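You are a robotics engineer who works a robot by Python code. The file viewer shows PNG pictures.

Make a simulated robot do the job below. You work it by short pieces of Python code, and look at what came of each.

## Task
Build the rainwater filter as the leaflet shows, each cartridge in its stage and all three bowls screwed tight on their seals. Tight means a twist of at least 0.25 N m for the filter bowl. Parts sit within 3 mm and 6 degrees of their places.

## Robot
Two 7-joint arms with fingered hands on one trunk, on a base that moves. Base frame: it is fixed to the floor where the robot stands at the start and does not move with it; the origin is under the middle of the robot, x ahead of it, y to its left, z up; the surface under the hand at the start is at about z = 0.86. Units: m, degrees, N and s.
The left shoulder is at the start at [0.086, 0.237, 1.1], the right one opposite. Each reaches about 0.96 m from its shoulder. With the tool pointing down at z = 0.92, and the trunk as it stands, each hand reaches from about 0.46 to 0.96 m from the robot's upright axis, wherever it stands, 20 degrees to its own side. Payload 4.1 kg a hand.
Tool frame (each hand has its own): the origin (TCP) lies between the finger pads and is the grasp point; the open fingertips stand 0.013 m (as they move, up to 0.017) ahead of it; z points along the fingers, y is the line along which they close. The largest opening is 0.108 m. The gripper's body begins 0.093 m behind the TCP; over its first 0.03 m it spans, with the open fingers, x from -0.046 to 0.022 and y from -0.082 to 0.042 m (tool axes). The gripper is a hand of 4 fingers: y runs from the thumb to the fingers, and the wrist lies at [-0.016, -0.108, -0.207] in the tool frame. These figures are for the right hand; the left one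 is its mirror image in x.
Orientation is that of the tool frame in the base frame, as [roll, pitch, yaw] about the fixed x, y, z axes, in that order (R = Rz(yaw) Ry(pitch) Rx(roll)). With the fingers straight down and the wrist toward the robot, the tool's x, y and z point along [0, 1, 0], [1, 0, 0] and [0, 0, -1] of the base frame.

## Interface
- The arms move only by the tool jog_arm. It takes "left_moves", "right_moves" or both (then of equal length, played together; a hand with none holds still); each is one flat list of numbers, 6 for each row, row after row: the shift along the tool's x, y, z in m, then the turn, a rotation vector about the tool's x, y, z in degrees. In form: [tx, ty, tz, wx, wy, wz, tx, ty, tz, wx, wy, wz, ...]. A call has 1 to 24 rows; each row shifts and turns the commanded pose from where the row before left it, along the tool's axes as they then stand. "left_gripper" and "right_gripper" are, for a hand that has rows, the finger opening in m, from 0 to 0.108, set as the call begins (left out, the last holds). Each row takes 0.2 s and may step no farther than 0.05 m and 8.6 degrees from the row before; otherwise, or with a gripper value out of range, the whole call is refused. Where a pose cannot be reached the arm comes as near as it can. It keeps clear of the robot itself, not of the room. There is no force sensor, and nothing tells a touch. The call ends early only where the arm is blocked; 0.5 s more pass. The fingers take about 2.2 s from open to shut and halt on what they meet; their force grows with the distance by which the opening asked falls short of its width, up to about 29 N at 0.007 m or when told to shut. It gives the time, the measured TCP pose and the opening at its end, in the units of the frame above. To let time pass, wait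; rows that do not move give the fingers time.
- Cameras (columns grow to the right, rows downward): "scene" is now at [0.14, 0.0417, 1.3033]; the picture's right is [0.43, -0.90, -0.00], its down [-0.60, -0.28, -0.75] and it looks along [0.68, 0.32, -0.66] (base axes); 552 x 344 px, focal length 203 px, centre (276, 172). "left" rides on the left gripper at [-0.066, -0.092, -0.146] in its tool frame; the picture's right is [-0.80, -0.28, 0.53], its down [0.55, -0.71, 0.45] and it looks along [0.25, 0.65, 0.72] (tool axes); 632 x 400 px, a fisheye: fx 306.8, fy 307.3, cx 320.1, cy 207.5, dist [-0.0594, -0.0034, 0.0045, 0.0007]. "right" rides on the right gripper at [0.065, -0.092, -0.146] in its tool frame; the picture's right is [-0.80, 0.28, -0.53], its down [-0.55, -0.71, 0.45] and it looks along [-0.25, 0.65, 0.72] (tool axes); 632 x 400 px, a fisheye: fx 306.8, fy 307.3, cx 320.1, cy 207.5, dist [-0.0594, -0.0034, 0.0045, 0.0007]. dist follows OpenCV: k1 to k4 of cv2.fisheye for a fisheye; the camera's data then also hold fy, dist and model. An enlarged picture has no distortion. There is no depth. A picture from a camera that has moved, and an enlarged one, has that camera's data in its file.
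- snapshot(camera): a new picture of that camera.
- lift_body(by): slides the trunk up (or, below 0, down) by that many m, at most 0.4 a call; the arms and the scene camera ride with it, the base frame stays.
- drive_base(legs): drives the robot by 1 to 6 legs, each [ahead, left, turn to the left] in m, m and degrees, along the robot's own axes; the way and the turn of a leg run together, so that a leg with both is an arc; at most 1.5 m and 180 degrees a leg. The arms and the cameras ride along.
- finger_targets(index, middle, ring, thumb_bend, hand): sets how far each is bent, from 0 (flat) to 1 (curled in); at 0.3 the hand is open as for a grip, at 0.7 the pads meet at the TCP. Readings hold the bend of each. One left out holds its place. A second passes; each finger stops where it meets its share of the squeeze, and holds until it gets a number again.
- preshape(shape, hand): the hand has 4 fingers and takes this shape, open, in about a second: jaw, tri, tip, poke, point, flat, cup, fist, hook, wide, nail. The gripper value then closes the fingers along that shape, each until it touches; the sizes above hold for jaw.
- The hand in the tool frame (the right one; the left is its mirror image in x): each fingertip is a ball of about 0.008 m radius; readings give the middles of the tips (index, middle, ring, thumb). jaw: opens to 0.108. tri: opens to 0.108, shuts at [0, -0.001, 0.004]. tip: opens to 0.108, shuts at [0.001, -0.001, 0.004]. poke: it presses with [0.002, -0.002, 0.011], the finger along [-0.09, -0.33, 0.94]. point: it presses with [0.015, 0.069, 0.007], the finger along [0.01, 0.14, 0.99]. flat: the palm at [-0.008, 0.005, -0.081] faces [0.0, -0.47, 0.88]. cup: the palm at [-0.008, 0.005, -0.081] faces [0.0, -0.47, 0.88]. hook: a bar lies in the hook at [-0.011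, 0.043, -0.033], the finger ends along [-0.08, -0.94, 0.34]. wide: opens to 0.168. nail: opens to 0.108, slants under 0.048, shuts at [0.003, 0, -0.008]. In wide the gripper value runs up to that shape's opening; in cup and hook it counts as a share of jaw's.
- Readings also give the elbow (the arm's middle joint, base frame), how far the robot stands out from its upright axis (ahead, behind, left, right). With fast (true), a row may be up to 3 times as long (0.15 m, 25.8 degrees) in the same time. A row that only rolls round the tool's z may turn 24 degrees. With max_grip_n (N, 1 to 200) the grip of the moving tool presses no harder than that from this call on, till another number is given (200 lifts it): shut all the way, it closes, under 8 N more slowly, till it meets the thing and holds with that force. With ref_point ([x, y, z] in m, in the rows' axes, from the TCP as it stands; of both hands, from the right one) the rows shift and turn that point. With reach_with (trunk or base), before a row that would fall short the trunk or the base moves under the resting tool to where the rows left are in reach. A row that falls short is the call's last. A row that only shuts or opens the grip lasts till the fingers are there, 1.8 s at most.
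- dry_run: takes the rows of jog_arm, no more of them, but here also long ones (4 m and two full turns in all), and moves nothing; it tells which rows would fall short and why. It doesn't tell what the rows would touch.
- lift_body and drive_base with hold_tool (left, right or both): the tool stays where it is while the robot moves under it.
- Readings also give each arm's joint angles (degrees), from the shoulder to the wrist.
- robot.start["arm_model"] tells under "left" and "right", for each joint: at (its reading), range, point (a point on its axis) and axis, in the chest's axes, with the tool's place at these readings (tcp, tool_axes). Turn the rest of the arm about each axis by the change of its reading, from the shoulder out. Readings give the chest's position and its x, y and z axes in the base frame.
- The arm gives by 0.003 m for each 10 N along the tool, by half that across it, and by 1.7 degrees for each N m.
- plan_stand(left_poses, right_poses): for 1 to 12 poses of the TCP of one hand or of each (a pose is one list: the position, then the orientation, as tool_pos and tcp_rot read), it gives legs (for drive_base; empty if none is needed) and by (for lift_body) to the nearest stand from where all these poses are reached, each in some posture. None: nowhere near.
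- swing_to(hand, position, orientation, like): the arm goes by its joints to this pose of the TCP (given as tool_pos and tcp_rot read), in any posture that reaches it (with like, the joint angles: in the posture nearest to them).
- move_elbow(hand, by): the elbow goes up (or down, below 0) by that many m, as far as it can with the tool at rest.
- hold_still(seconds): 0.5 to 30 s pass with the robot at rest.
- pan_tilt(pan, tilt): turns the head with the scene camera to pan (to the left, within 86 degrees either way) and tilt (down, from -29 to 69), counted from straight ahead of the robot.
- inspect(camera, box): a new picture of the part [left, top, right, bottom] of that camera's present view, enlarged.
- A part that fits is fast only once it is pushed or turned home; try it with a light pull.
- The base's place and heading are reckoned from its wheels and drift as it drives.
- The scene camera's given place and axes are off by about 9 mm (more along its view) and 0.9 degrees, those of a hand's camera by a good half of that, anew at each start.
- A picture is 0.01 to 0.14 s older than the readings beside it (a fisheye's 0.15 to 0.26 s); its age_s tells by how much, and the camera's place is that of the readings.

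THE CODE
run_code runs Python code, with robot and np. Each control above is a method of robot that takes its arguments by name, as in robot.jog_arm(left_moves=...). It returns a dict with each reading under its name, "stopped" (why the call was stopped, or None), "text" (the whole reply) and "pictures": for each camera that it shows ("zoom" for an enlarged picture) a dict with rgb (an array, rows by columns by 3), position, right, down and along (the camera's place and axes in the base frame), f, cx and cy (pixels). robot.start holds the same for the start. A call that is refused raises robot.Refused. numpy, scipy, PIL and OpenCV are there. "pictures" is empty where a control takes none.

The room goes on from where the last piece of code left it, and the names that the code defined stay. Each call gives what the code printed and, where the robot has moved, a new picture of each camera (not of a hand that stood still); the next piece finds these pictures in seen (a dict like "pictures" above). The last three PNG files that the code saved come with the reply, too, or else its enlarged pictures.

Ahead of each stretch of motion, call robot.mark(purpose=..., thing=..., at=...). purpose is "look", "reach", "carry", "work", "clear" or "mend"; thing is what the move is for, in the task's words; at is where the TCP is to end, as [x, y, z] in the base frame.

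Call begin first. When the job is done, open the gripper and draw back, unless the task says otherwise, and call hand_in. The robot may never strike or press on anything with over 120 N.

Request:
begin()

```text
The code runs in /workdir/runs/start0.
time_s: 0.0
left_tool_pos: [0.5506, 0.3904, 1.1026]
left_tcp_rot: [-179.9, 0.1, 90.0]
left_grip_width: 0.1074
left_shape: jaw
left_bend: [0.3, 0.3, 0.3, 0.3]
left_fingertips: [[-0.0083, 0.0605, 0.0043], [0.0099, 0.0614, 0.0039], [0.0283, 0.0623, -0.0003], [0.0075, -0.061, 0.0023]]
left_joint angles: [45.7, 74.4, -2.6, 125.9, 77.2, -104.9, 48.2]
left_elbow: [0.259, 0.5806, 1.0773]
right_tool_pos: [0.5579, -0.0769, 1.1991]
right_tcp_rot: [-179.9, 0.1, 90.0]
right_grip_width: 0.1076
right_shape: jaw
right_bend: [0.3, 0.3, 0.3, 0.3]
right_fingertips: [[0.0093, 0.0609, 0.0039], [-0.0099, 0.0619, 0.0038], [-0.0281, 0.0629, -0.0002], [-0.0067, -0.061, 0.0021]]
right_joint angles: [105.3, 53.4, -52.0, 96.1, -98.5, 103.9, -116.6]
right_elbow: [0.3978, -0.3988, 1.2816]
trunk travel left (down, up): [-0.6, 0.34]
robot x, y, heading: [0.0026, 0.0014, -0.1]
stands out: [0.639, 0.289, 0.664, 0.474]
chest position: [0.0046, 0.0015, 1.0927]
chest axes: [[1.0, 0.0, -0.0038], [0.0, 1.0, -0.0011], [0.0038, 0.0011, 1.0]]
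head pan, tilt: [25.3, 41.0]
at 0 s; pictures: scene, right, left
```

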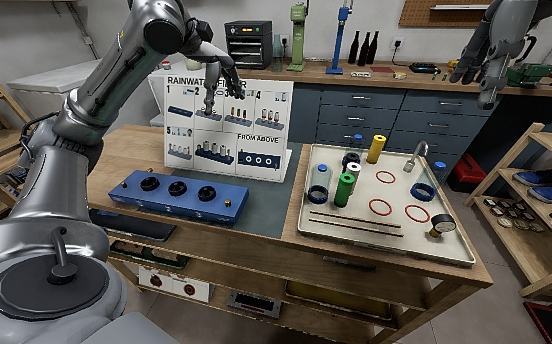

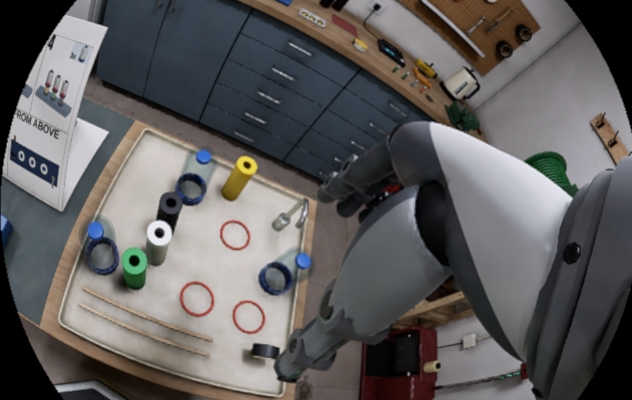

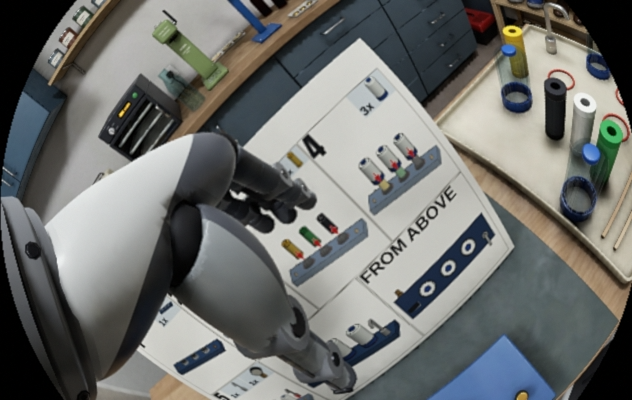

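```python
r=robot.inspect(camera="scene", box=[160,70,300,185])
print(r['text'])
from PIL import Image
Image.fromarray(r['pictures']['zoom']['rgb']).save('a.png')
r=robot.inspect(camera="scene", box=[100,150,260,240])
Image.fromarray(r['pictures']['zoom']['rgb']).save('b.png')
r=robot.inspect(camera="scene", box=[290,120,490,275])
Image.fromarray(r['pictures']['zoom']['rgb']).save('c.png')
print(robot.start.keys())
print(robot.start['arm_model'])
for k,v in robot.start['pictures'].items():
    print(k,{a:b for a,b in v.items() if a!='rgb'})
```

```text
2.99 times; it has an f, cx and cy of its own
dict_keys(['stopped', 'text', 'time_s', 'left_tool_pos', 'left_tcp_rot', 'left_grip_width', 'left_shape', 'left_bend', 'left_fingertips', 'left_joint angles', 'left_elbow', 'right_tool_pos', 'right_tcp_rot', 'right_grip_width', 'right_shape', 'right_bend', 'right_fingertips', 'right_joint angles', 'right_elbow', 'trunk travel left (down, up)', 'robot x, y, heading', 'stands out', 'chest position', 'chest axes', 'head pan, tilt', 'pictures', 'arm_model'])
{'left': {'at': [45.75, 74.38, -2.56, 125.92, 77.17, -104.92, 48.2], 'range': [[-66.0, 170.0], [-23.0, 147.0], [-147.0, 147.0], [2.0, 144.0], [-164.0, 164.0], [-115.0, 115.0], [-172.0, 172.0]], 'point': [[0.0658, 0.1644, 0.0007], [0.0814, 0.2361, 0.0072], [0.126, 0.3411, -0.0055], [0.2529, 0.5791, -0.0144], [0.3138, 0.5221, 0.0576], [0.4324, 0.4037, 0.2206], [0.4658, 0.4038, 0.1768]], 'axis': [[0.0011, -0.955, -0.2966], [0.6952, -0.2125, 0.6867], [-0.3885, -0.9148, 0.1103], [0.5731, -0.3336, -0.7485], [-0.3564, 0.721, -0.5943], [-0.5922, -0.6663, -0.4532], [-0.6066, -0.0016, 0.795]], 'slides': [False, False, False, False, False, False, False], 'tcp': [0.5419, 0.3879, 0.0142], 'tool_axes': [[-0.0007, 1.0, 0.0015], [1.0, 0.0007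, 0.006], [0.006, 0.0015, -1.0]]}, 'right': {'at': [105.29, 53.43, -51.95, 96.14, -98.51, 103.89, -116.62], 'range': [[-66.0, 170.0], [-23.0, 147.0], [-147.0, 147.0], [2.0, 144.0], [-164.0, 164.0], [-115.0, 115.0], [-172.0, 172.0]], 'point': [[0.0658, -0.1669, 0.0004], [0.0867, -0.2324, 0.0266], [0.1759, -0.2901, 0.0703], [0.393, -0.3989, 0.188], [0.4394, -0.3203, 0.2498], [0.438, -0.0964, 0.3168], [0.4714, -0.0963, 0.2731]], 'axis': [[-0.0011, -0.9557, 0.2944], [0.2673, -0.284, -0.9208], [0.7765, -0.5024, 0.3803], [-0.5621, -0.2797, 0.7783], [0.1999, 0.8673, 0.456], [-0.7105, 0.4488, -0.542], [0.607, 0.0011, -0.7947]], 'slides': [False, False, False, False, False, False, False], 'tcp': [0.5476, -0.0799, 0.1106], 'tool_axes': [[-0.0001, 1.0, 0.0013], [1.0, 0.0001, 0.0065], [0.0065, 0.0014, -1.0]]}}
scene {'position': array([0.14  , 0.0417, 1.3033]), 'right': array([ 4.277e-01, -9.039e-01, -6.000e-04]), 'down': array([-0.5955, -0.2813, -0.7525]), 'along': array([ 0.68  ,  0.3222, -0.6586]), 'f': 202.8, 'cx': 276.0, 'cy': 172.0, 'age_s': 0.049}
right {'position': array([ 0.4644, -0.0119,  1.3438]), 'right': array([ 0.2825, -0.7972,  0.5336]), 'down': array([-0.7064, -0.5492, -0.4464]), 'along': array([ 0.6489, -0.2507, -0.7183]), 'f': 306.8, 'cx': 320.1, 'cy': 207.5, 'fy': 307.3, 'dist': array([-0.0594, -0.0034,  0.0045,  0.0007]), 'model': 'fisheye', 'age_s': 0.184}
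left {'position': array([0.4591, 0.3254, 1.2456]), 'right': array([-0.2813, -0.7993, -0.5311]), 'down': array([-0.7078,  0.5465, -0.4476]), 'along': array([ 0.648 ,  0.25  , -0.7194]), 'f': 306.8, 'cx': 320.1, 'cy': 207.5, 'fy': 307.3, 'dist': array([-0.0594, -0.0034,  0.0045,  0.0007]), 'model': 'fisheye', 'age_s': 0.232}
at 0 s; pictures: a.png, b.png, c.png
```

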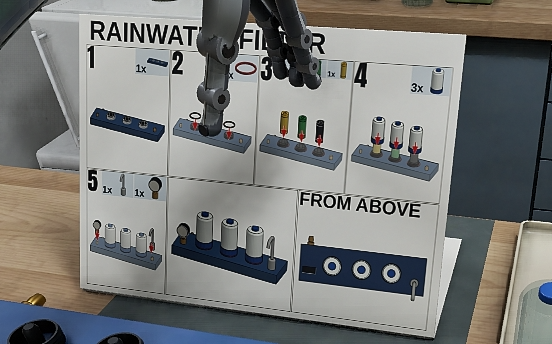

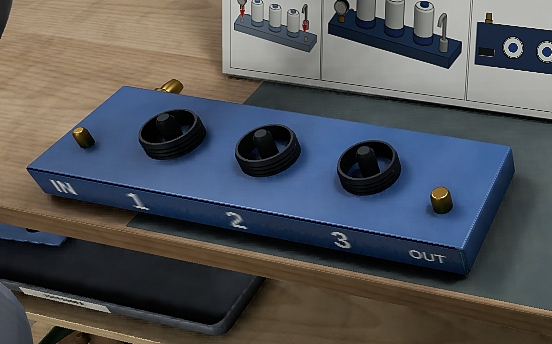

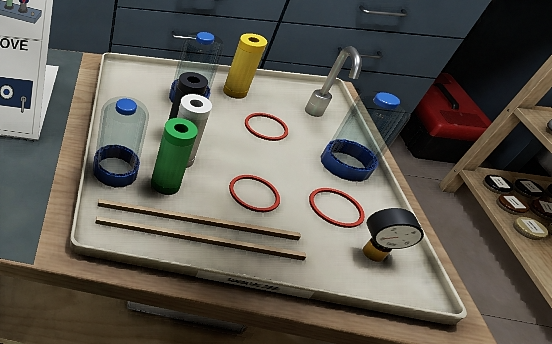

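```python
def zoom(cam,box,name=None):
    r=robot.inspect(camera=cam, box=box)
    p=r['pictures']['zoom']
    if name: 
        im=Image.fromarray(p['rgb']); im=im.resize((im.width*2,im.height*2),Image.LANCZOS); im.save(name)
    return p
zoom("scene",[165,80,235,125],'a.png')
zoom("scene",[220,84,295,131],'b.png')
zoom("scene",[165,123,240,170],'c.png')
```

```text
at 0 s; pictures: a.png, b.png, c.png
```

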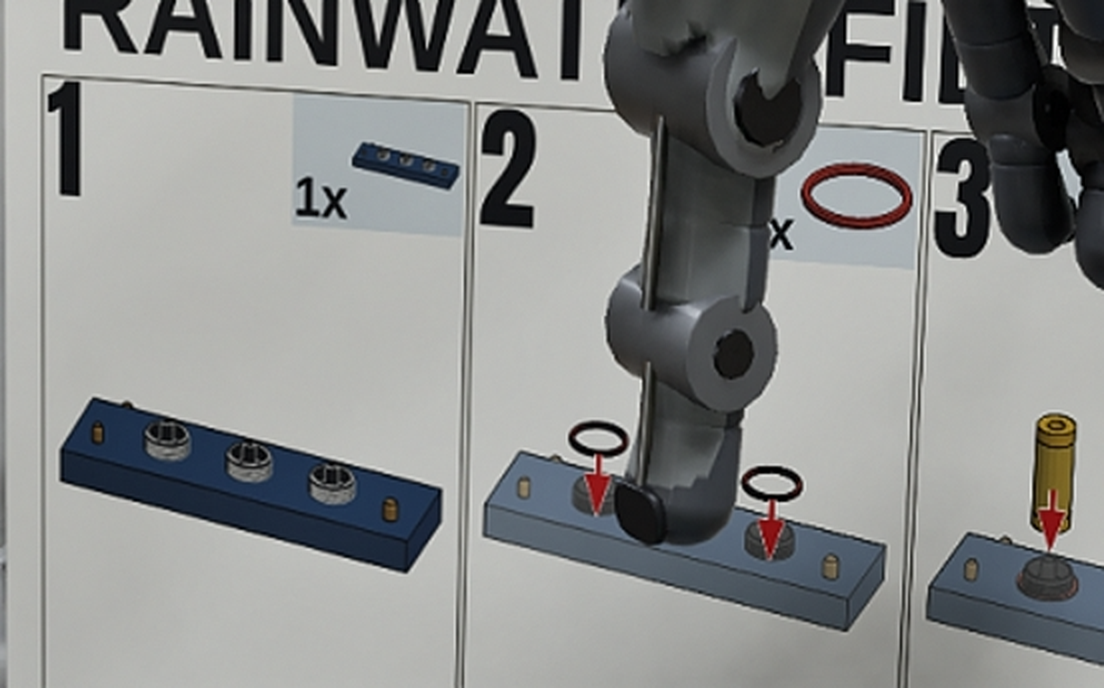

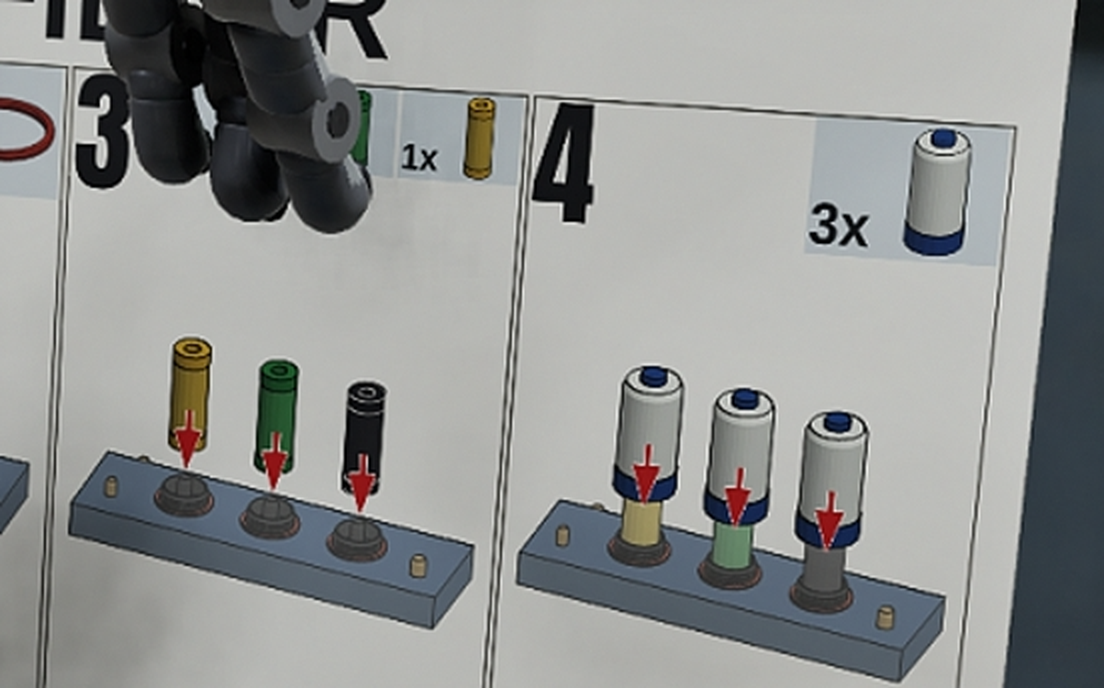

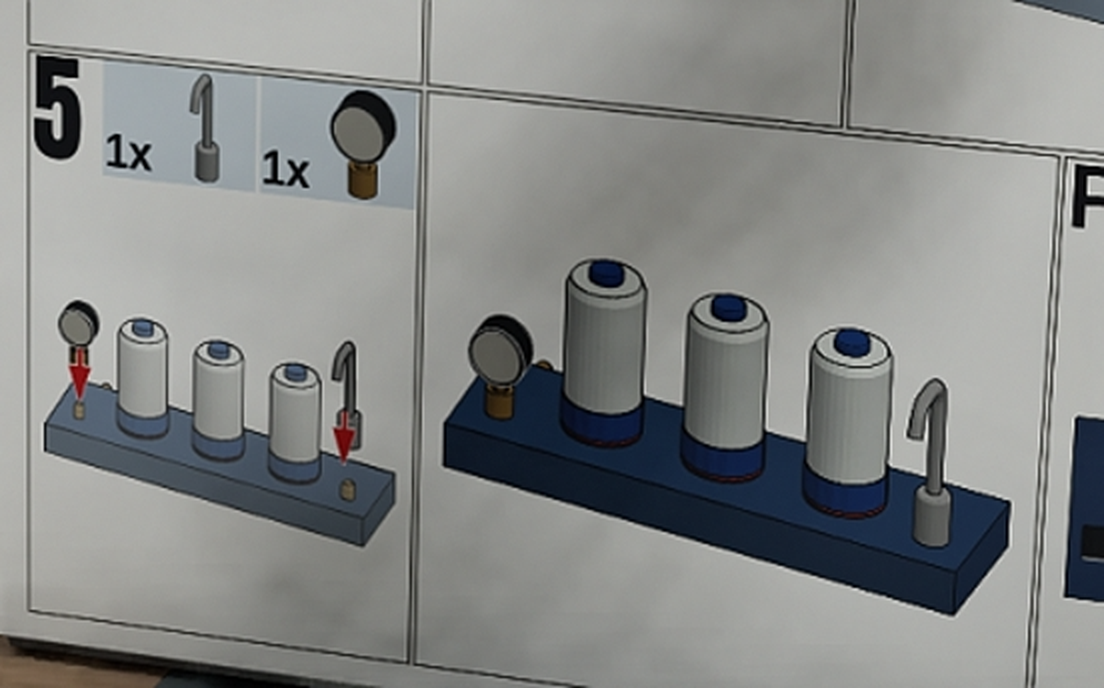

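```python
zoom("left",[260,130,400,290],'a.png')
zoom("left",[340,60,520,330],'b.png')
zoom("scene",[225,128,295,175],'c.png')
```

```text
at 0 s; pictures: a.png, b.png, c.png
```

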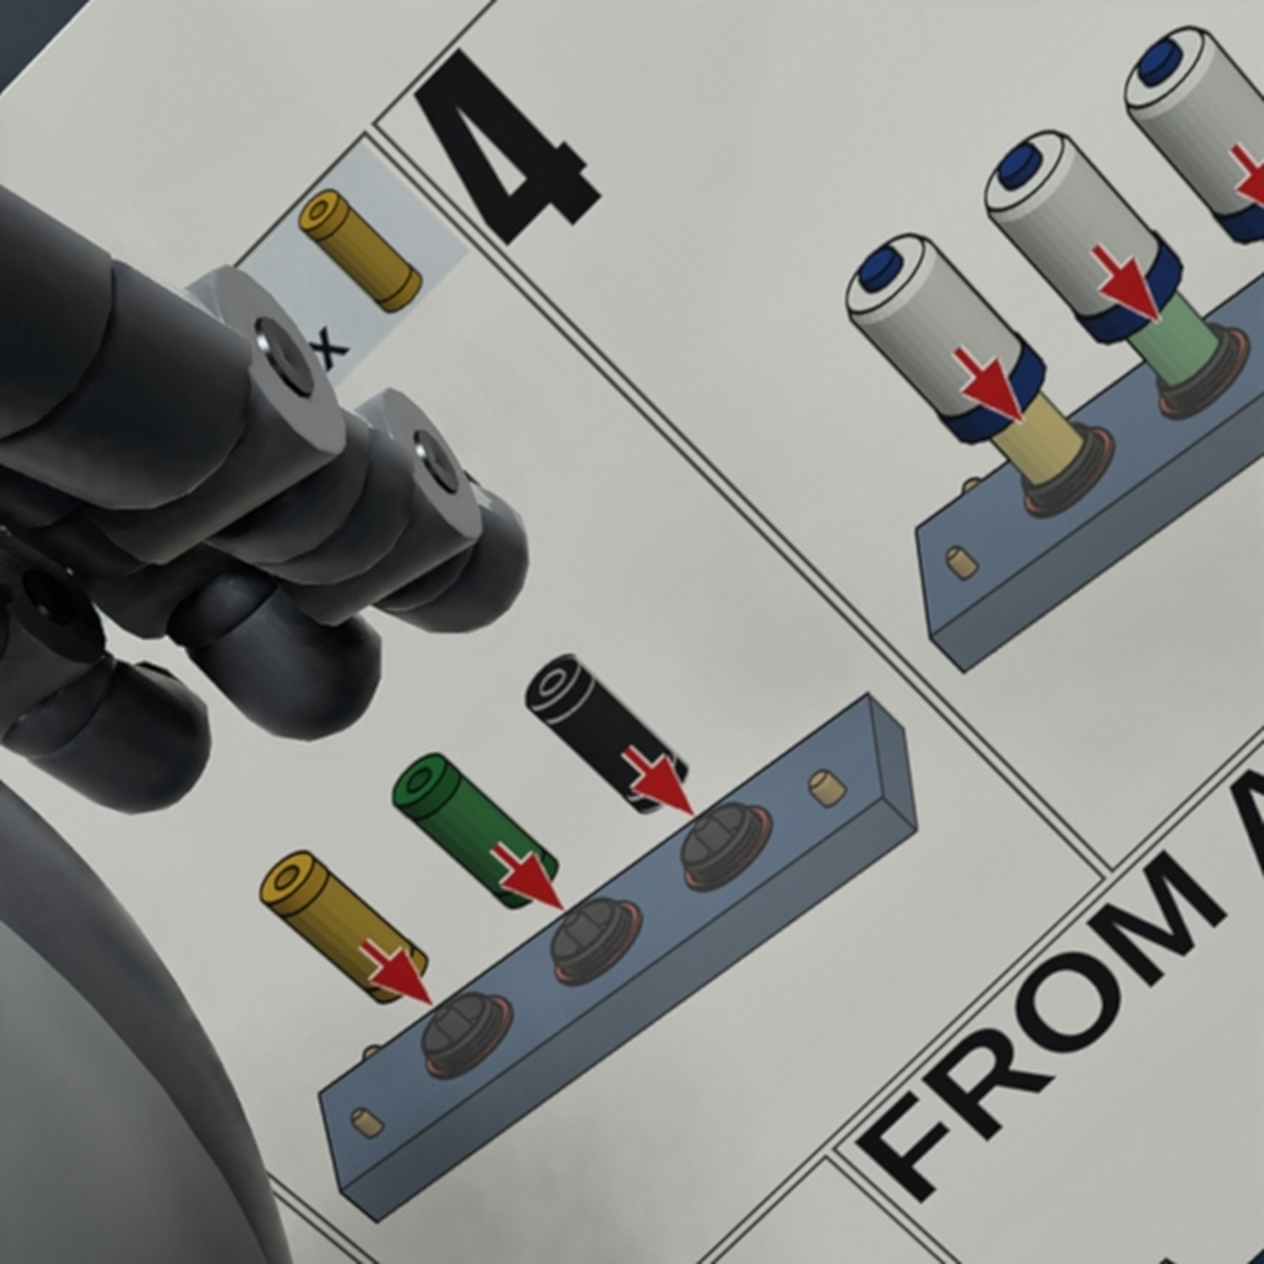

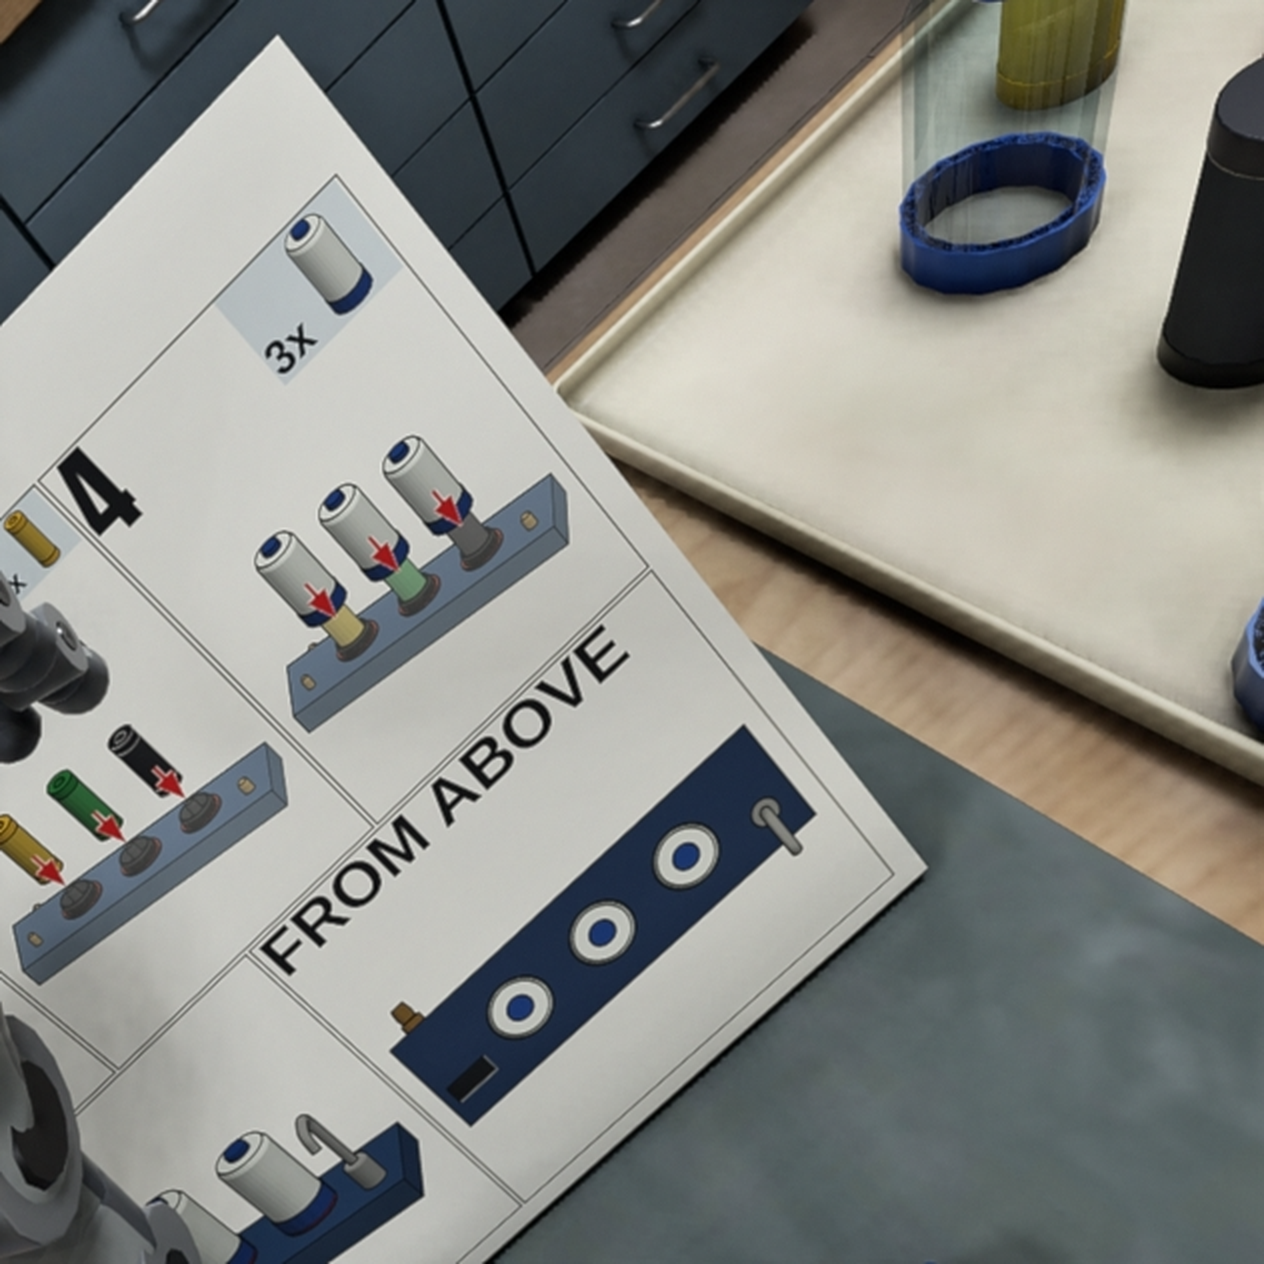

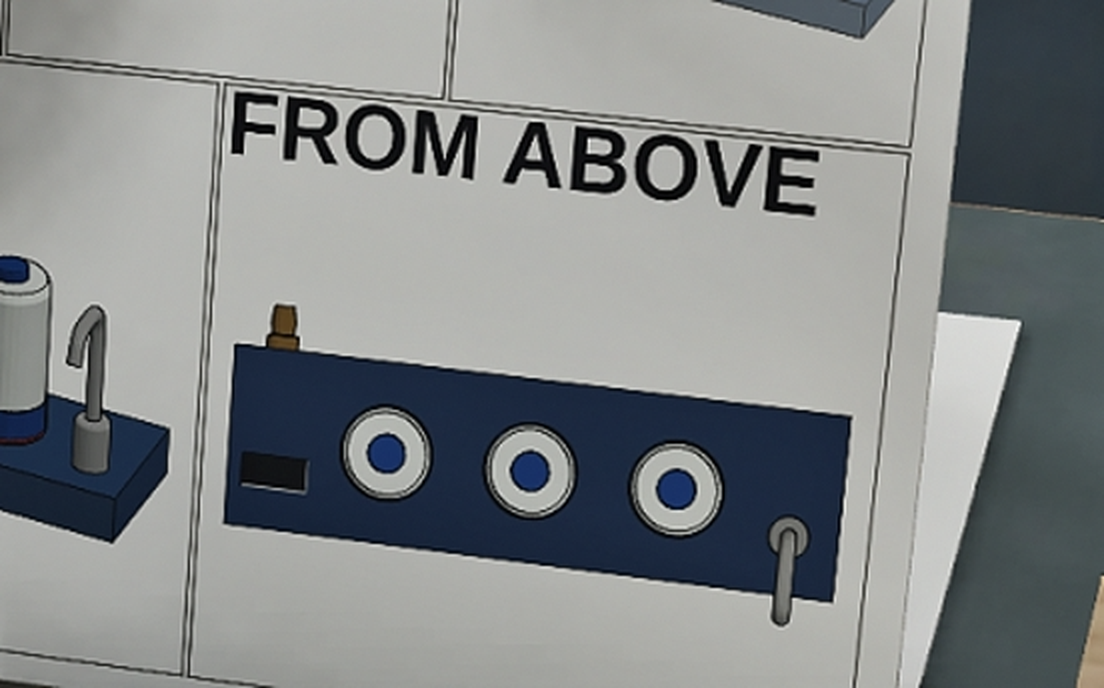

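```python
Z={}
Z['s1']=zoom("scene",[295,125,395,215],'a.png')
Z['s2']=zoom("scene",[385,130,475,245],'b.png')
Z['r1']=zoom("right",[60,130,330,400],'c.png')
```

```text
at 0 s; pictures: a.png, b.png, c.png
```

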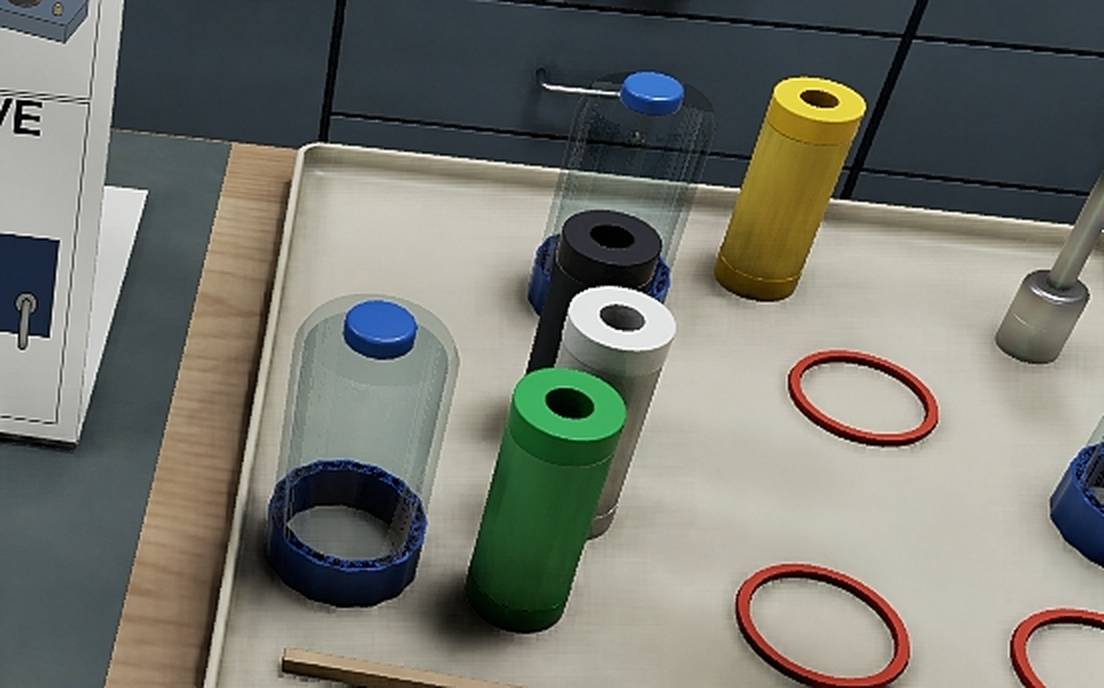

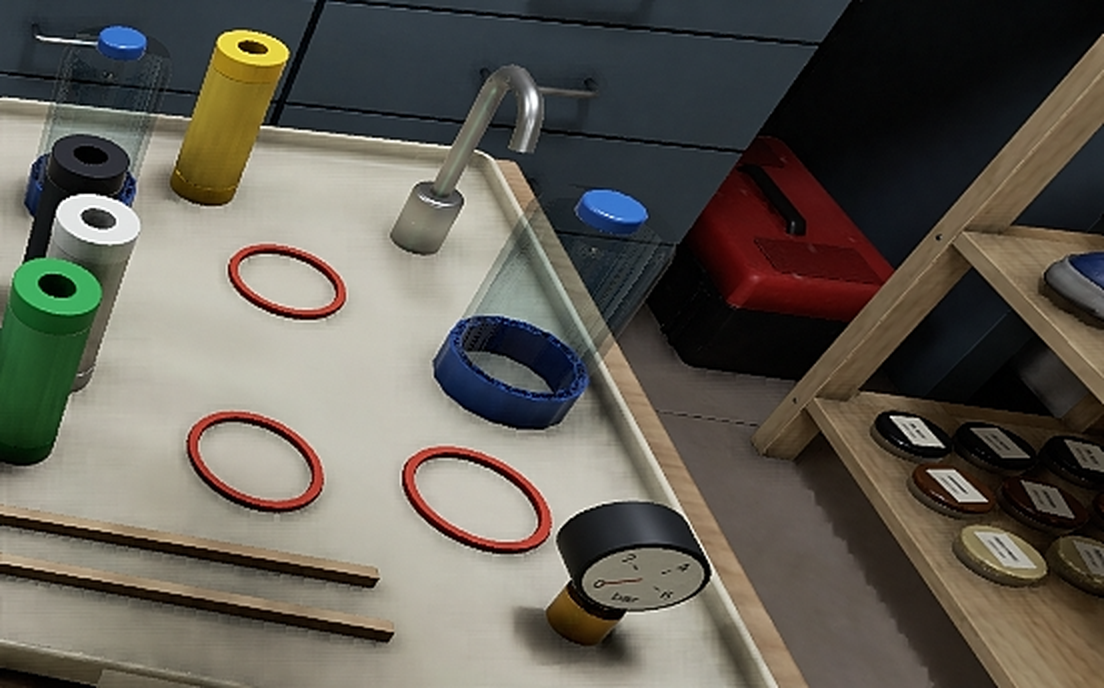

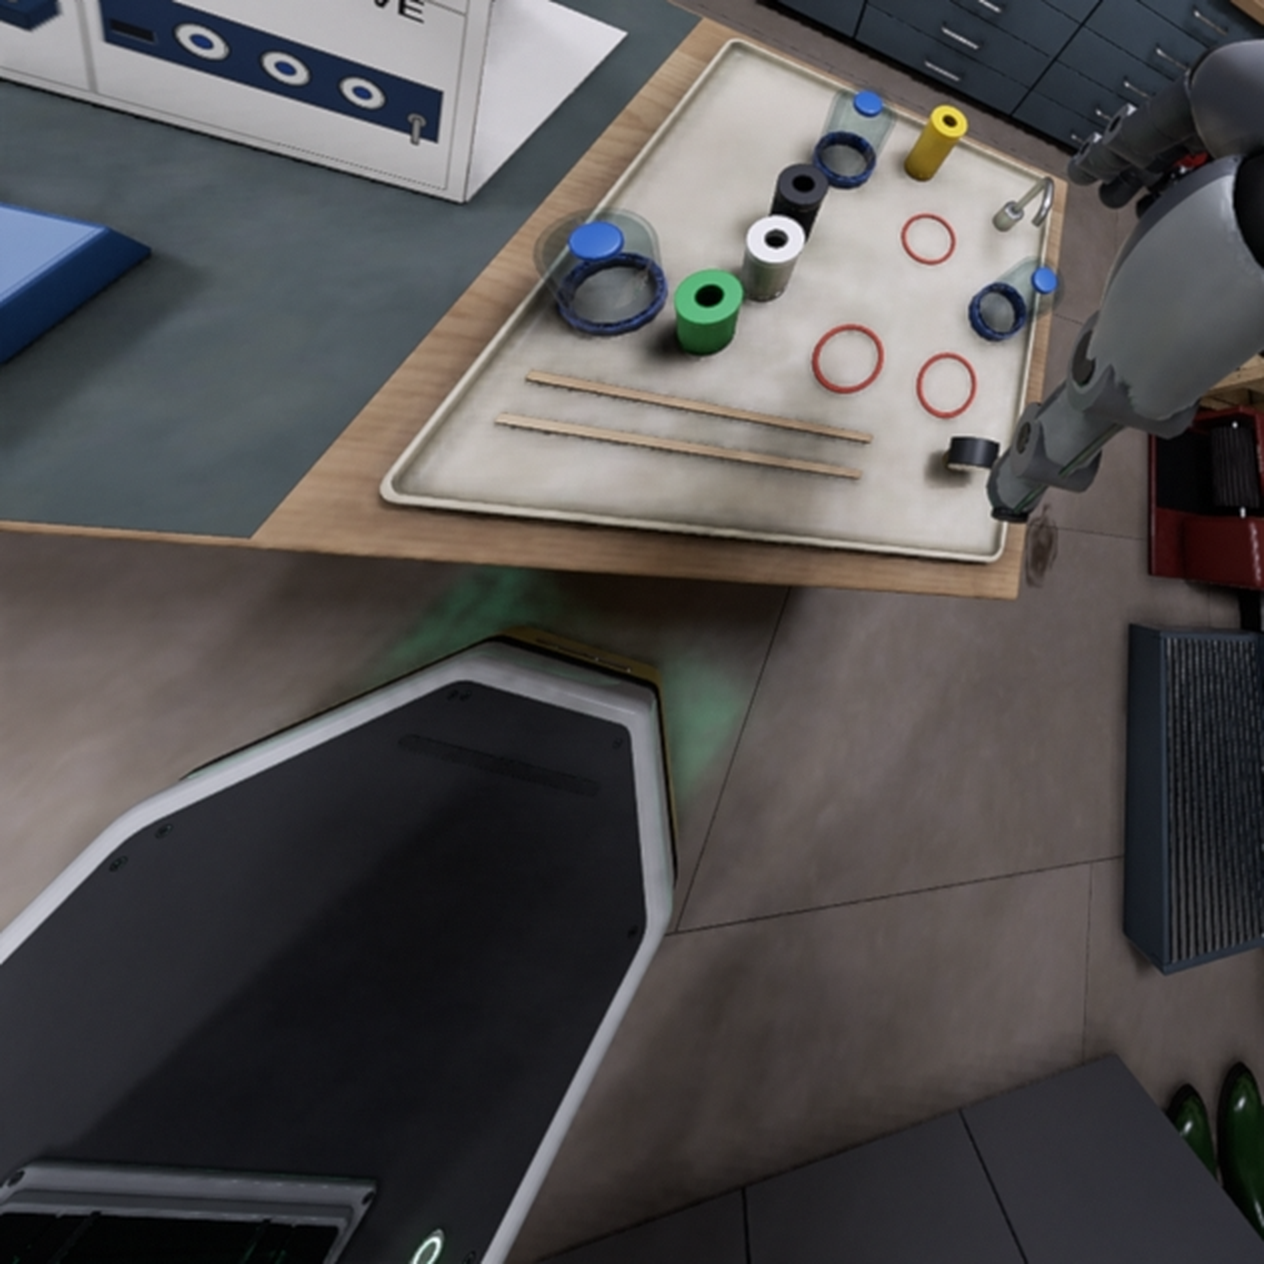

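```python
import cv2, pickle
from scipy.spatial.transform import Rotation as Rot
from scipy.optimize import least_squares
np.set_printoptions(precision=4,suppress=True,linewidth=160)
def camR(p): return np.array([p['right'],p['down'],p['along']]).T
def ray(p,u,v):
    if p.get('model')=='fisheye':
        K=np.array([[p['f'],0,p['cx']],[0,p['fy'],p['cy']],[0,0,1]])
        x=(u-p['cx'])/p['f']; y=(v-p['cy'])/p['fy']; rd=np.hypot(x,y); th=rd; k=p['dist']
        for i in range(20):
            th=rd/(1+k[0]*th**2+k[1]*th**4+k[2]*th**6+k[3]*th**8)
        d=np.array([np.sin(th)*x/rd,np.sin(th)*y/rd,np.cos(th)])
    else:
        d=np.array([(u-p['cx'])/p['f'],(v-p['cy'])/p.get('fy',p['f']),1.])
    d=camR(p)@d
    return np.array(p['position'],float),d/np.linalg.norm(d)
def proj(p,X):
    X=np.atleast_2d(X); c=(X-p['position'])@camR(p)
    if p.get('model')=='fisheye':
        r=np.hypot(c[:,0],c[:,1]); th=np.arctan2(r,c[:,2]); k=p['dist']
        td=th*(1+k[0]*th**2+k[1]*th**4+k[2]*th**6+k[3]*th**8)
        return np.c_[p['f']*td*c[:,0]/r+p['cx'],p['fy']*td*c[:,1]/r+p['cy']]
    return np.c_[p['f']*c[:,0]/c[:,2]+p['cx'],p.get('fy',p['f'])*c[:,1]/c[:,2]+p['cy']]
def onz(p,u,v,z):
    o,d=ray(p,u,v); return o+d*(z-o[2])/d[2]
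def tri(rays):
    A=np.zeros((3,3));b=np.zeros(3)
    for o,d in rays:
        M=np.eye(3)-np.outer(d,d);A+=M;b+=M@o
    X=np.linalg.solve(A,b)
    return X,[round(float(np.linalg.norm(np.cross(X-o,d))),4) for o,d in rays]
for k,v in Z.items(): print(k,v['rgb'].shape,{a:b for a,b in v.items() if a!='rgb'})
Z['r2']=zoom("right",[70,190,190,310],'a.png')
Z['r3']=zoom("right",[170,210,300,370],'b.png')
Z['l1']=zoom("left",[490,20,630,230],'c.png')
for k,v in Z.items(): print(k,v['rgb'].shape,{a:b for a,b in v.items() if a!='rgb'})
```

```text
s1 (344, 552, 3) {'position': array([0.14  , 0.0417, 1.3033]), 'right': array([ 0.4277, -0.9039, -0.0006]), 'down': array([-0.5955, -0.2813, -0.7525]), 'along': array([ 0.68  ,  0.3222, -0.6586]), 'f': 775.2, 'cx': 12.3, 'cy': 179.6, 'age_s': 0.049}
s2 (344, 552, 3) {'position': array([0.14  , 0.0417, 1.3033]), 'right': array([ 0.4277, -0.9039, -0.0006]), 'down': array([-0.5955, -0.2813, -0.7525]), 'along': array([ 0.68  ,  0.3222, -0.6586]), 'f': 606.6, 'cx': -184.7, 'cy': 125.6, 'age_s': 0.049}
r1 (632, 632, 3) {'position': array([ 0.4644, -0.0119,  1.3438]), 'right': array([ 0.2825, -0.7972,  0.5336]), 'down': array([-0.7064, -0.5492, -0.4464]), 'along': array([ 0.6489, -0.2507, -0.7183]), 'f': 250.0, 'cx': 535.9, 'cy': 95.8, 'age_s': 0.184}
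s1 (344, 552, 3) {'position': array([0.14  , 0.0417, 1.3033]), 'right': array([ 0.4277, -0.9039, -0.0006]), 'down': array([-0.5955, -0.2813, -0.7525]), 'along': array([ 0.68  ,  0.3222, -0.6586]), 'f': 775.2, 'cx': 12.3, 'cy': 179.6, 'age_s': 0.049}
s2 (344, 552, 3) {'position': array([0.14  , 0.0417, 1.3033]), 'right': array([ 0.4277, -0.9039, -0.0006]), 'down': array([-0.5955, -0.2813, -0.7525]), 'along': array([ 0.68  ,  0.3222, -0.6586]), 'f': 606.6, 'cx': -184.7, 'cy': 125.6, 'age_s': 0.049}
r1 (632, 632, 3) {'position': array([ 0.4644, -0.0119,  1.3438]), 'right': array([ 0.2825, -0.7972,  0.5336]), 'down': array([-0.7064, -0.5492, -0.4464]), 'along': array([ 0.6489, -0.2507, -0.7183]), 'f': 250.0, 'cx': 535.9, 'cy': 95.8, 'age_s': 0.184}
r2 (632, 632, 3) {'position': array([ 0.4644, -0.0119,  1.3438]), 'right': array([ 0.2825, -0.7972,  0.5336]), 'down': array([-0.7064, -0.5492, -0.4464]), 'along': array([ 0.6489, -0.2507, -0.7183]), 'f': 814.0, 'cx': 1004.6, 'cy': 142.8, 'age_s': 0.184}
r3 (632, 632, 3) {'position': array([ 0.4644, -0.0119,  1.3438]), 'right': array([ 0.2825, -0.7972,  0.5336]), 'down': array([-0.7064, -0.5492, -0.4464]), 'along': array([ 0.6489, -0.2507, -0.7183]), 'f': 945.0, 'cx': 642.8, 'cy': -7.9, 'age_s': 0.184}
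l1 (632, 632, 3) {'position': array([0.4591, 0.3254, 1.2456]), 'right': array([-0.2813, -0.7993, -0.5311]), 'down': array([-0.7078,  0.5465, -0.4476]), 'along': array([ 0.648 ,  0.25  , -0.7194]), 'f': 277.0, 'cx': 37.7, 'cy': 593.9, 'age_s': 0.232}
at 0 s; pictures: a.png, b.png, c.png
```

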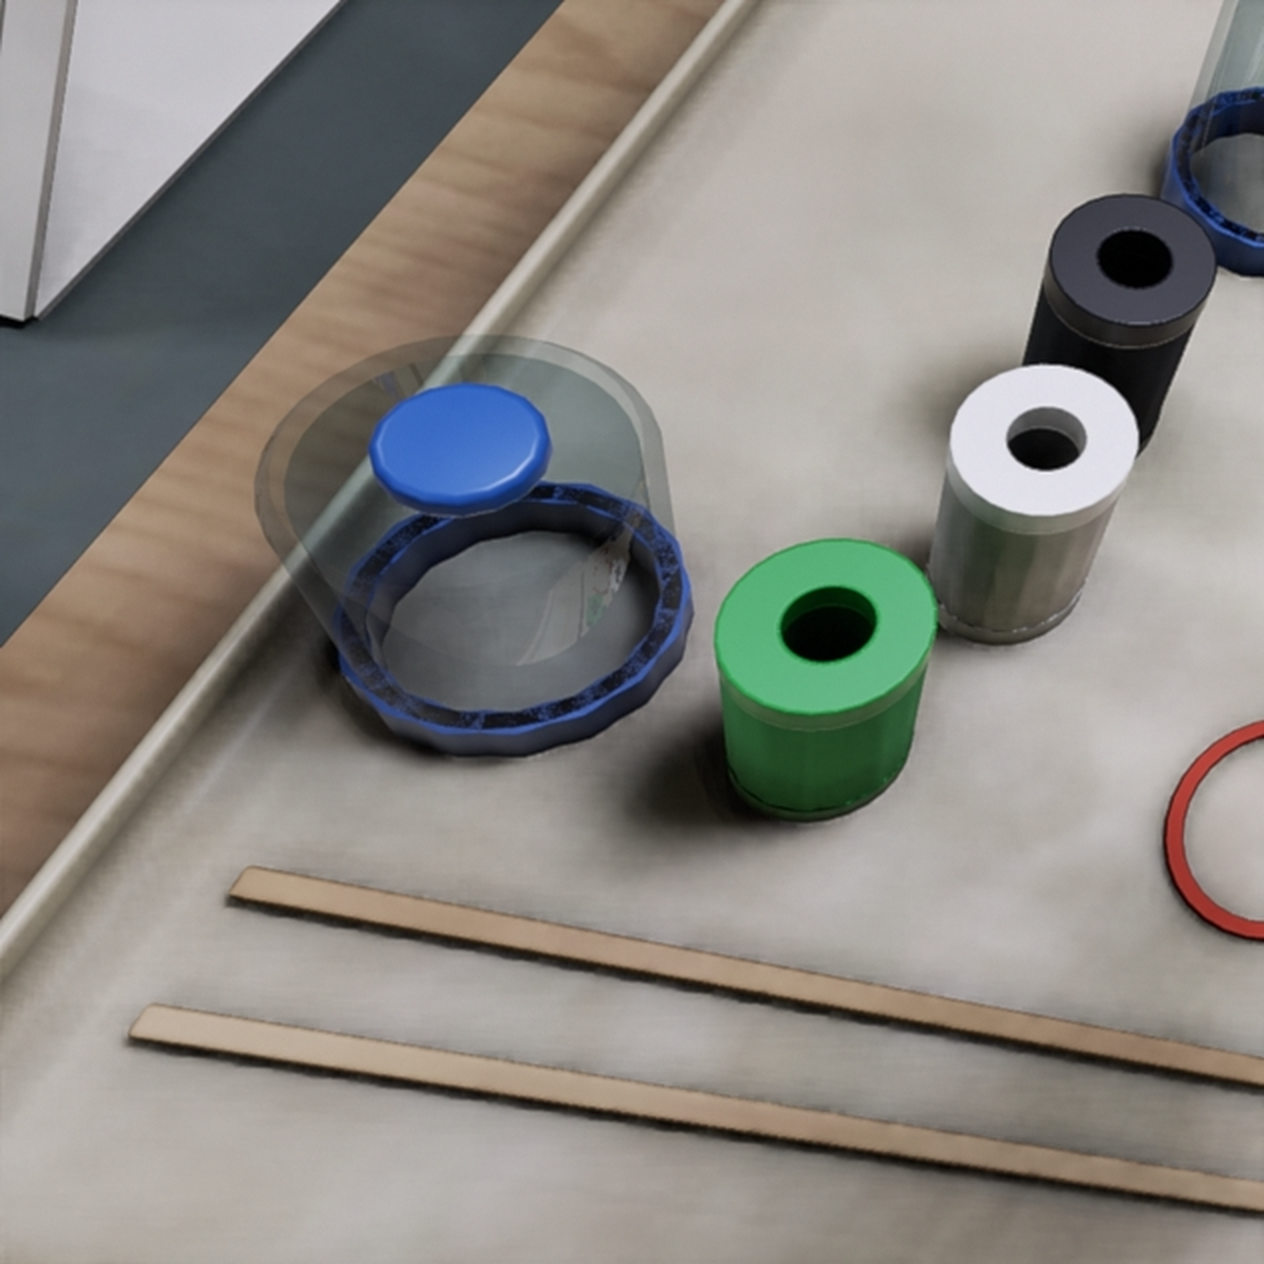

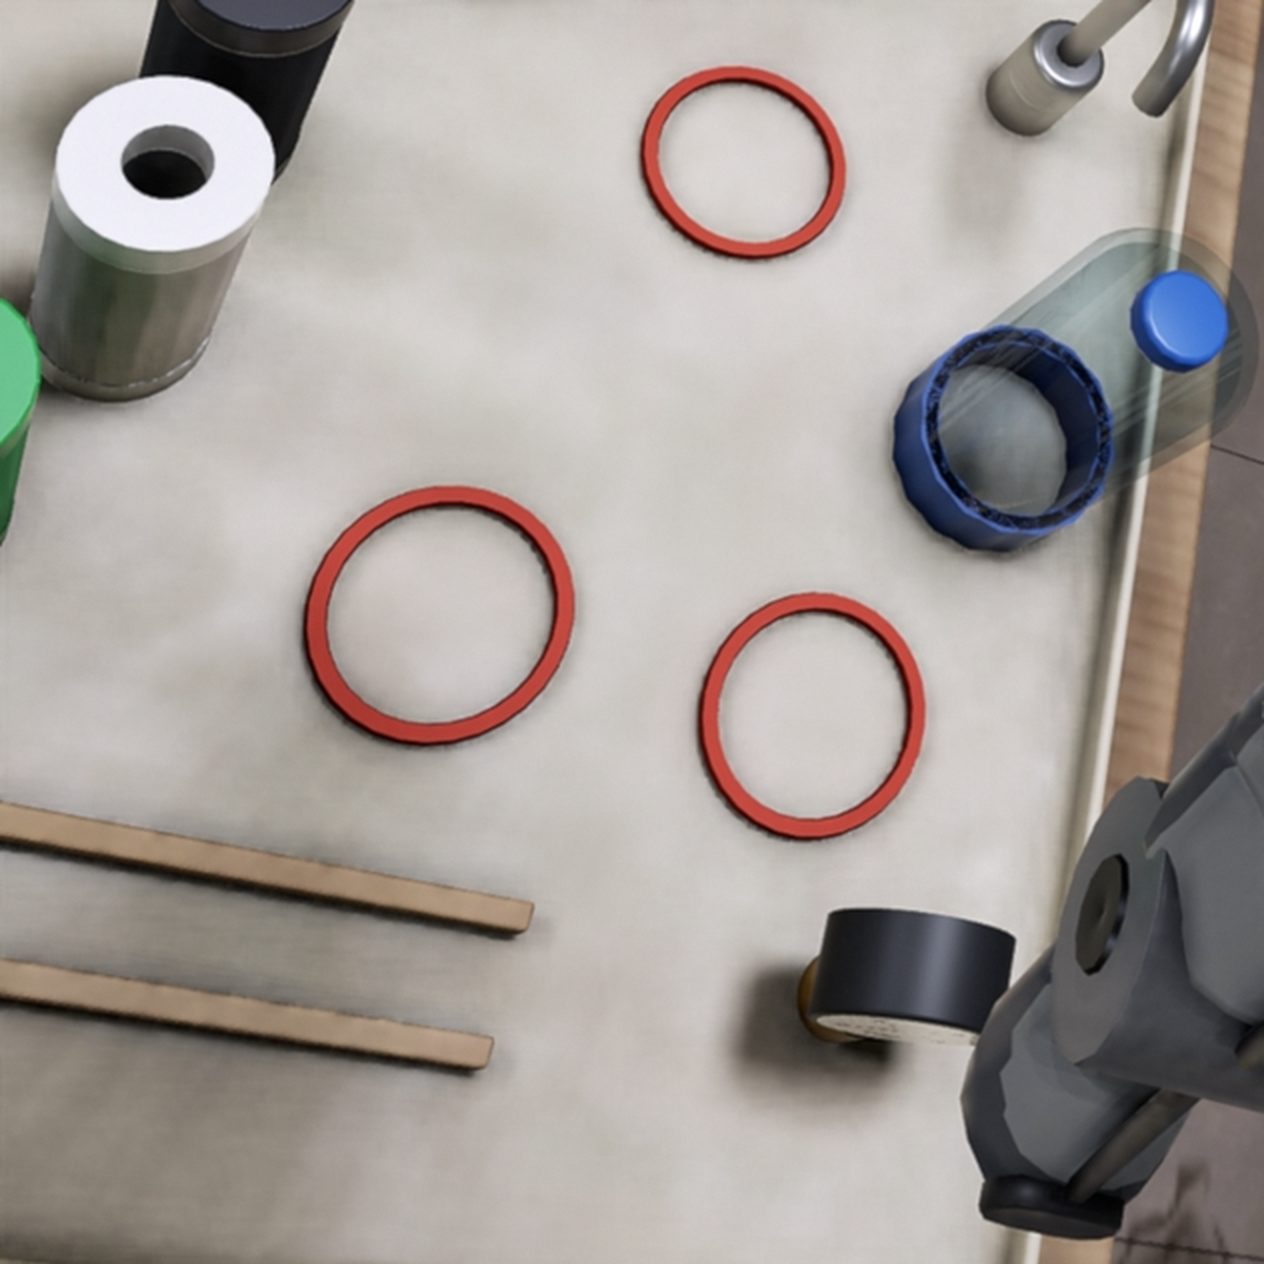

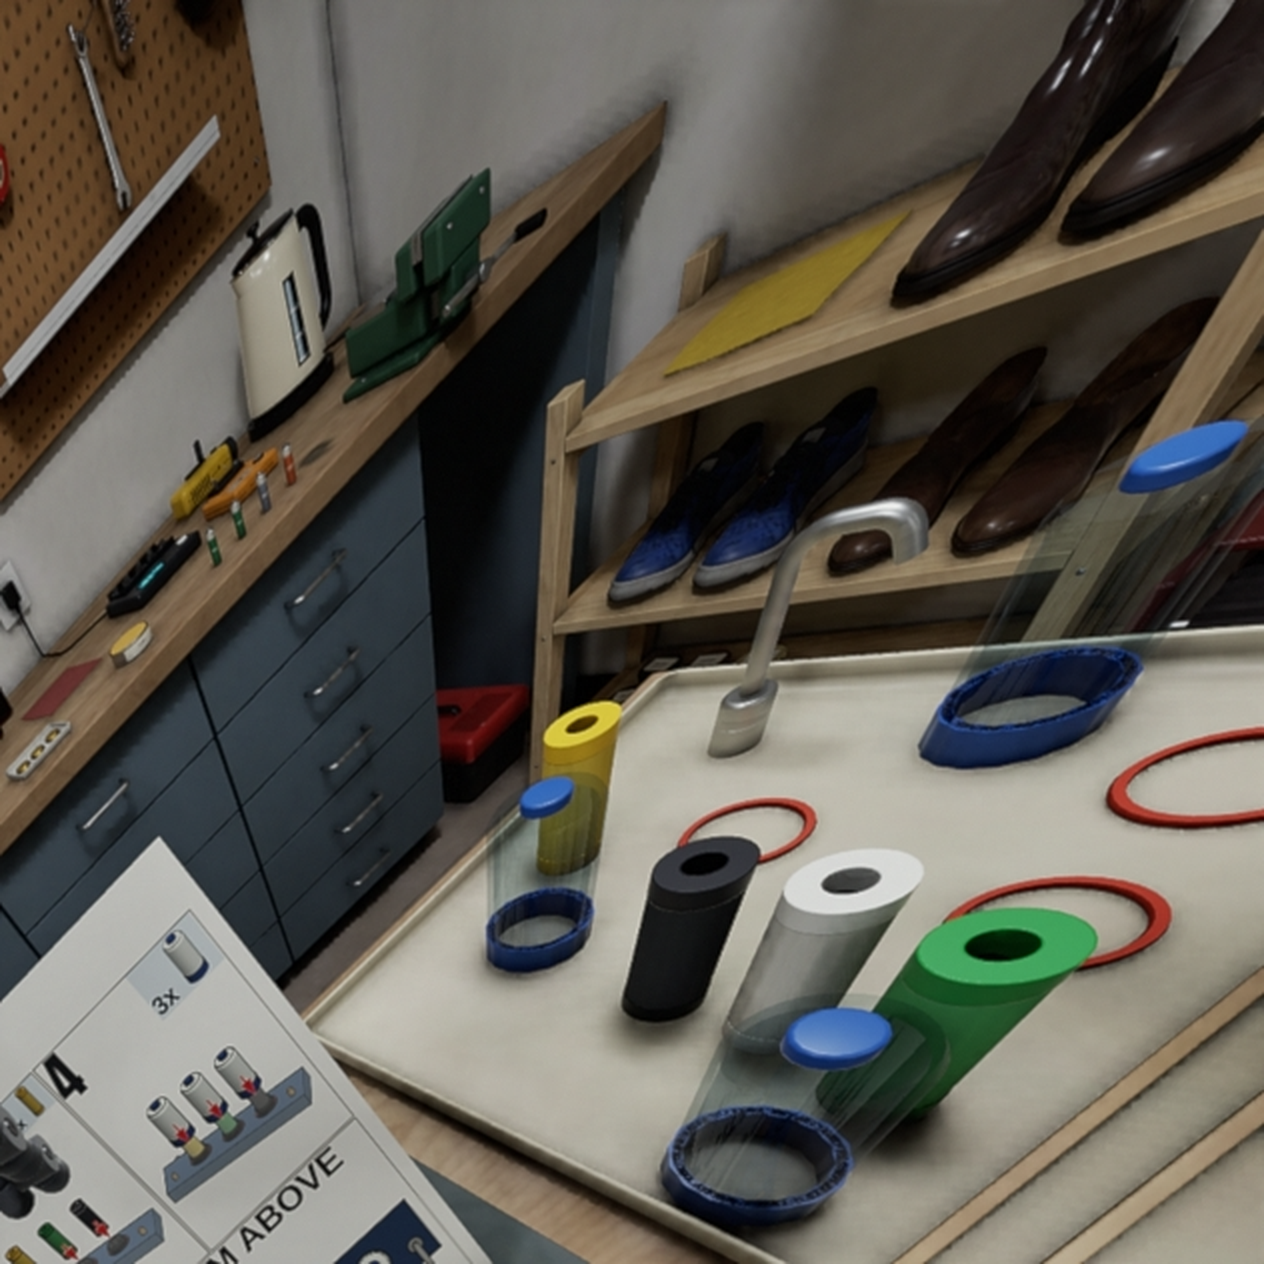

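```python
def R2(k,u,v): return ray(Z[k],u/2,v/2)
obs={'green':[('s1',569,403),('r2',828,625),('l1',1003,944)],
'white':[('s1',622,317),('r2',1046,438),('l1',851,880)],
'black':[('s1',612,236),('r2',1134,258),('l1',705,864)],
'yellow':[('s1',820,99),('r1',949,120),('l1',583,723)],
'bA':[('s1',380,322),('r2',461,444),('l1',836,1034)],
'bB':[('s1',652,88),('r1',868,102),('l1',547,793)],
'bC':[('s2',612,207),('r3',1182,318),('l1',1185,452)],
'ring1':[('s2',256,460),('r3',441,614),('l1',1058,921)],
'ring2':[('s2',477,498),('r3',813,715)],
'ring3':[('s2',287,281),('r3',744,161),('l1',748,831)],
'spoutbase':[('s2',440,192),('r3',1070,55),('l1',754,690)],
}
for k,o in obs.items(): print(k,*tri([R2(*a) for a in o]))
Z['m1']=zoom("scene",[105,160,185,215],'a.png')
Z['m2']=zoom("scene",[175,170,255,225],'b.png')
Z['m3']=zoom("left",[430,310,560,400],'c.png')
```

```text
green [0.5601 0.0491 0.9536] [0.0091, 0.0083, 0.0011]
white [0.6149 0.041  0.9527] [0.0095, 0.0086, 0.0013]
black [0.6641 0.0528 0.9516] [0.0099, 0.0087, 0.0017]
yellow [ 0.8065 -0.0099  0.9497] [0.0113, 0.0099, 0.0025]
bA [0.5557 0.1142 0.9686] [0.0087, 0.0077, 0.0018]
bB [0.7563 0.0554 0.9658] [0.0103, 0.0088, 0.0024]
bC [ 0.6972 -0.1604  0.9668] [0.0096, 0.0093, 0.0017]
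ring1 [ 0.5887 -0.0556  0.8613] [0.0105, 0.0099, 0.0009]
ring2 [ 0.6057 -0.1461  0.8627] [0.0103, 0.0103]
ring3 [ 0.7318 -0.0615  0.8576] [0.0113, 0.0104, 0.002]
spoutbase [ 0.8038 -0.1255  0.8879] [0.0109, 0.01, 0.0021]
at 0 s; pictures: a.png, b.png, c.png
```

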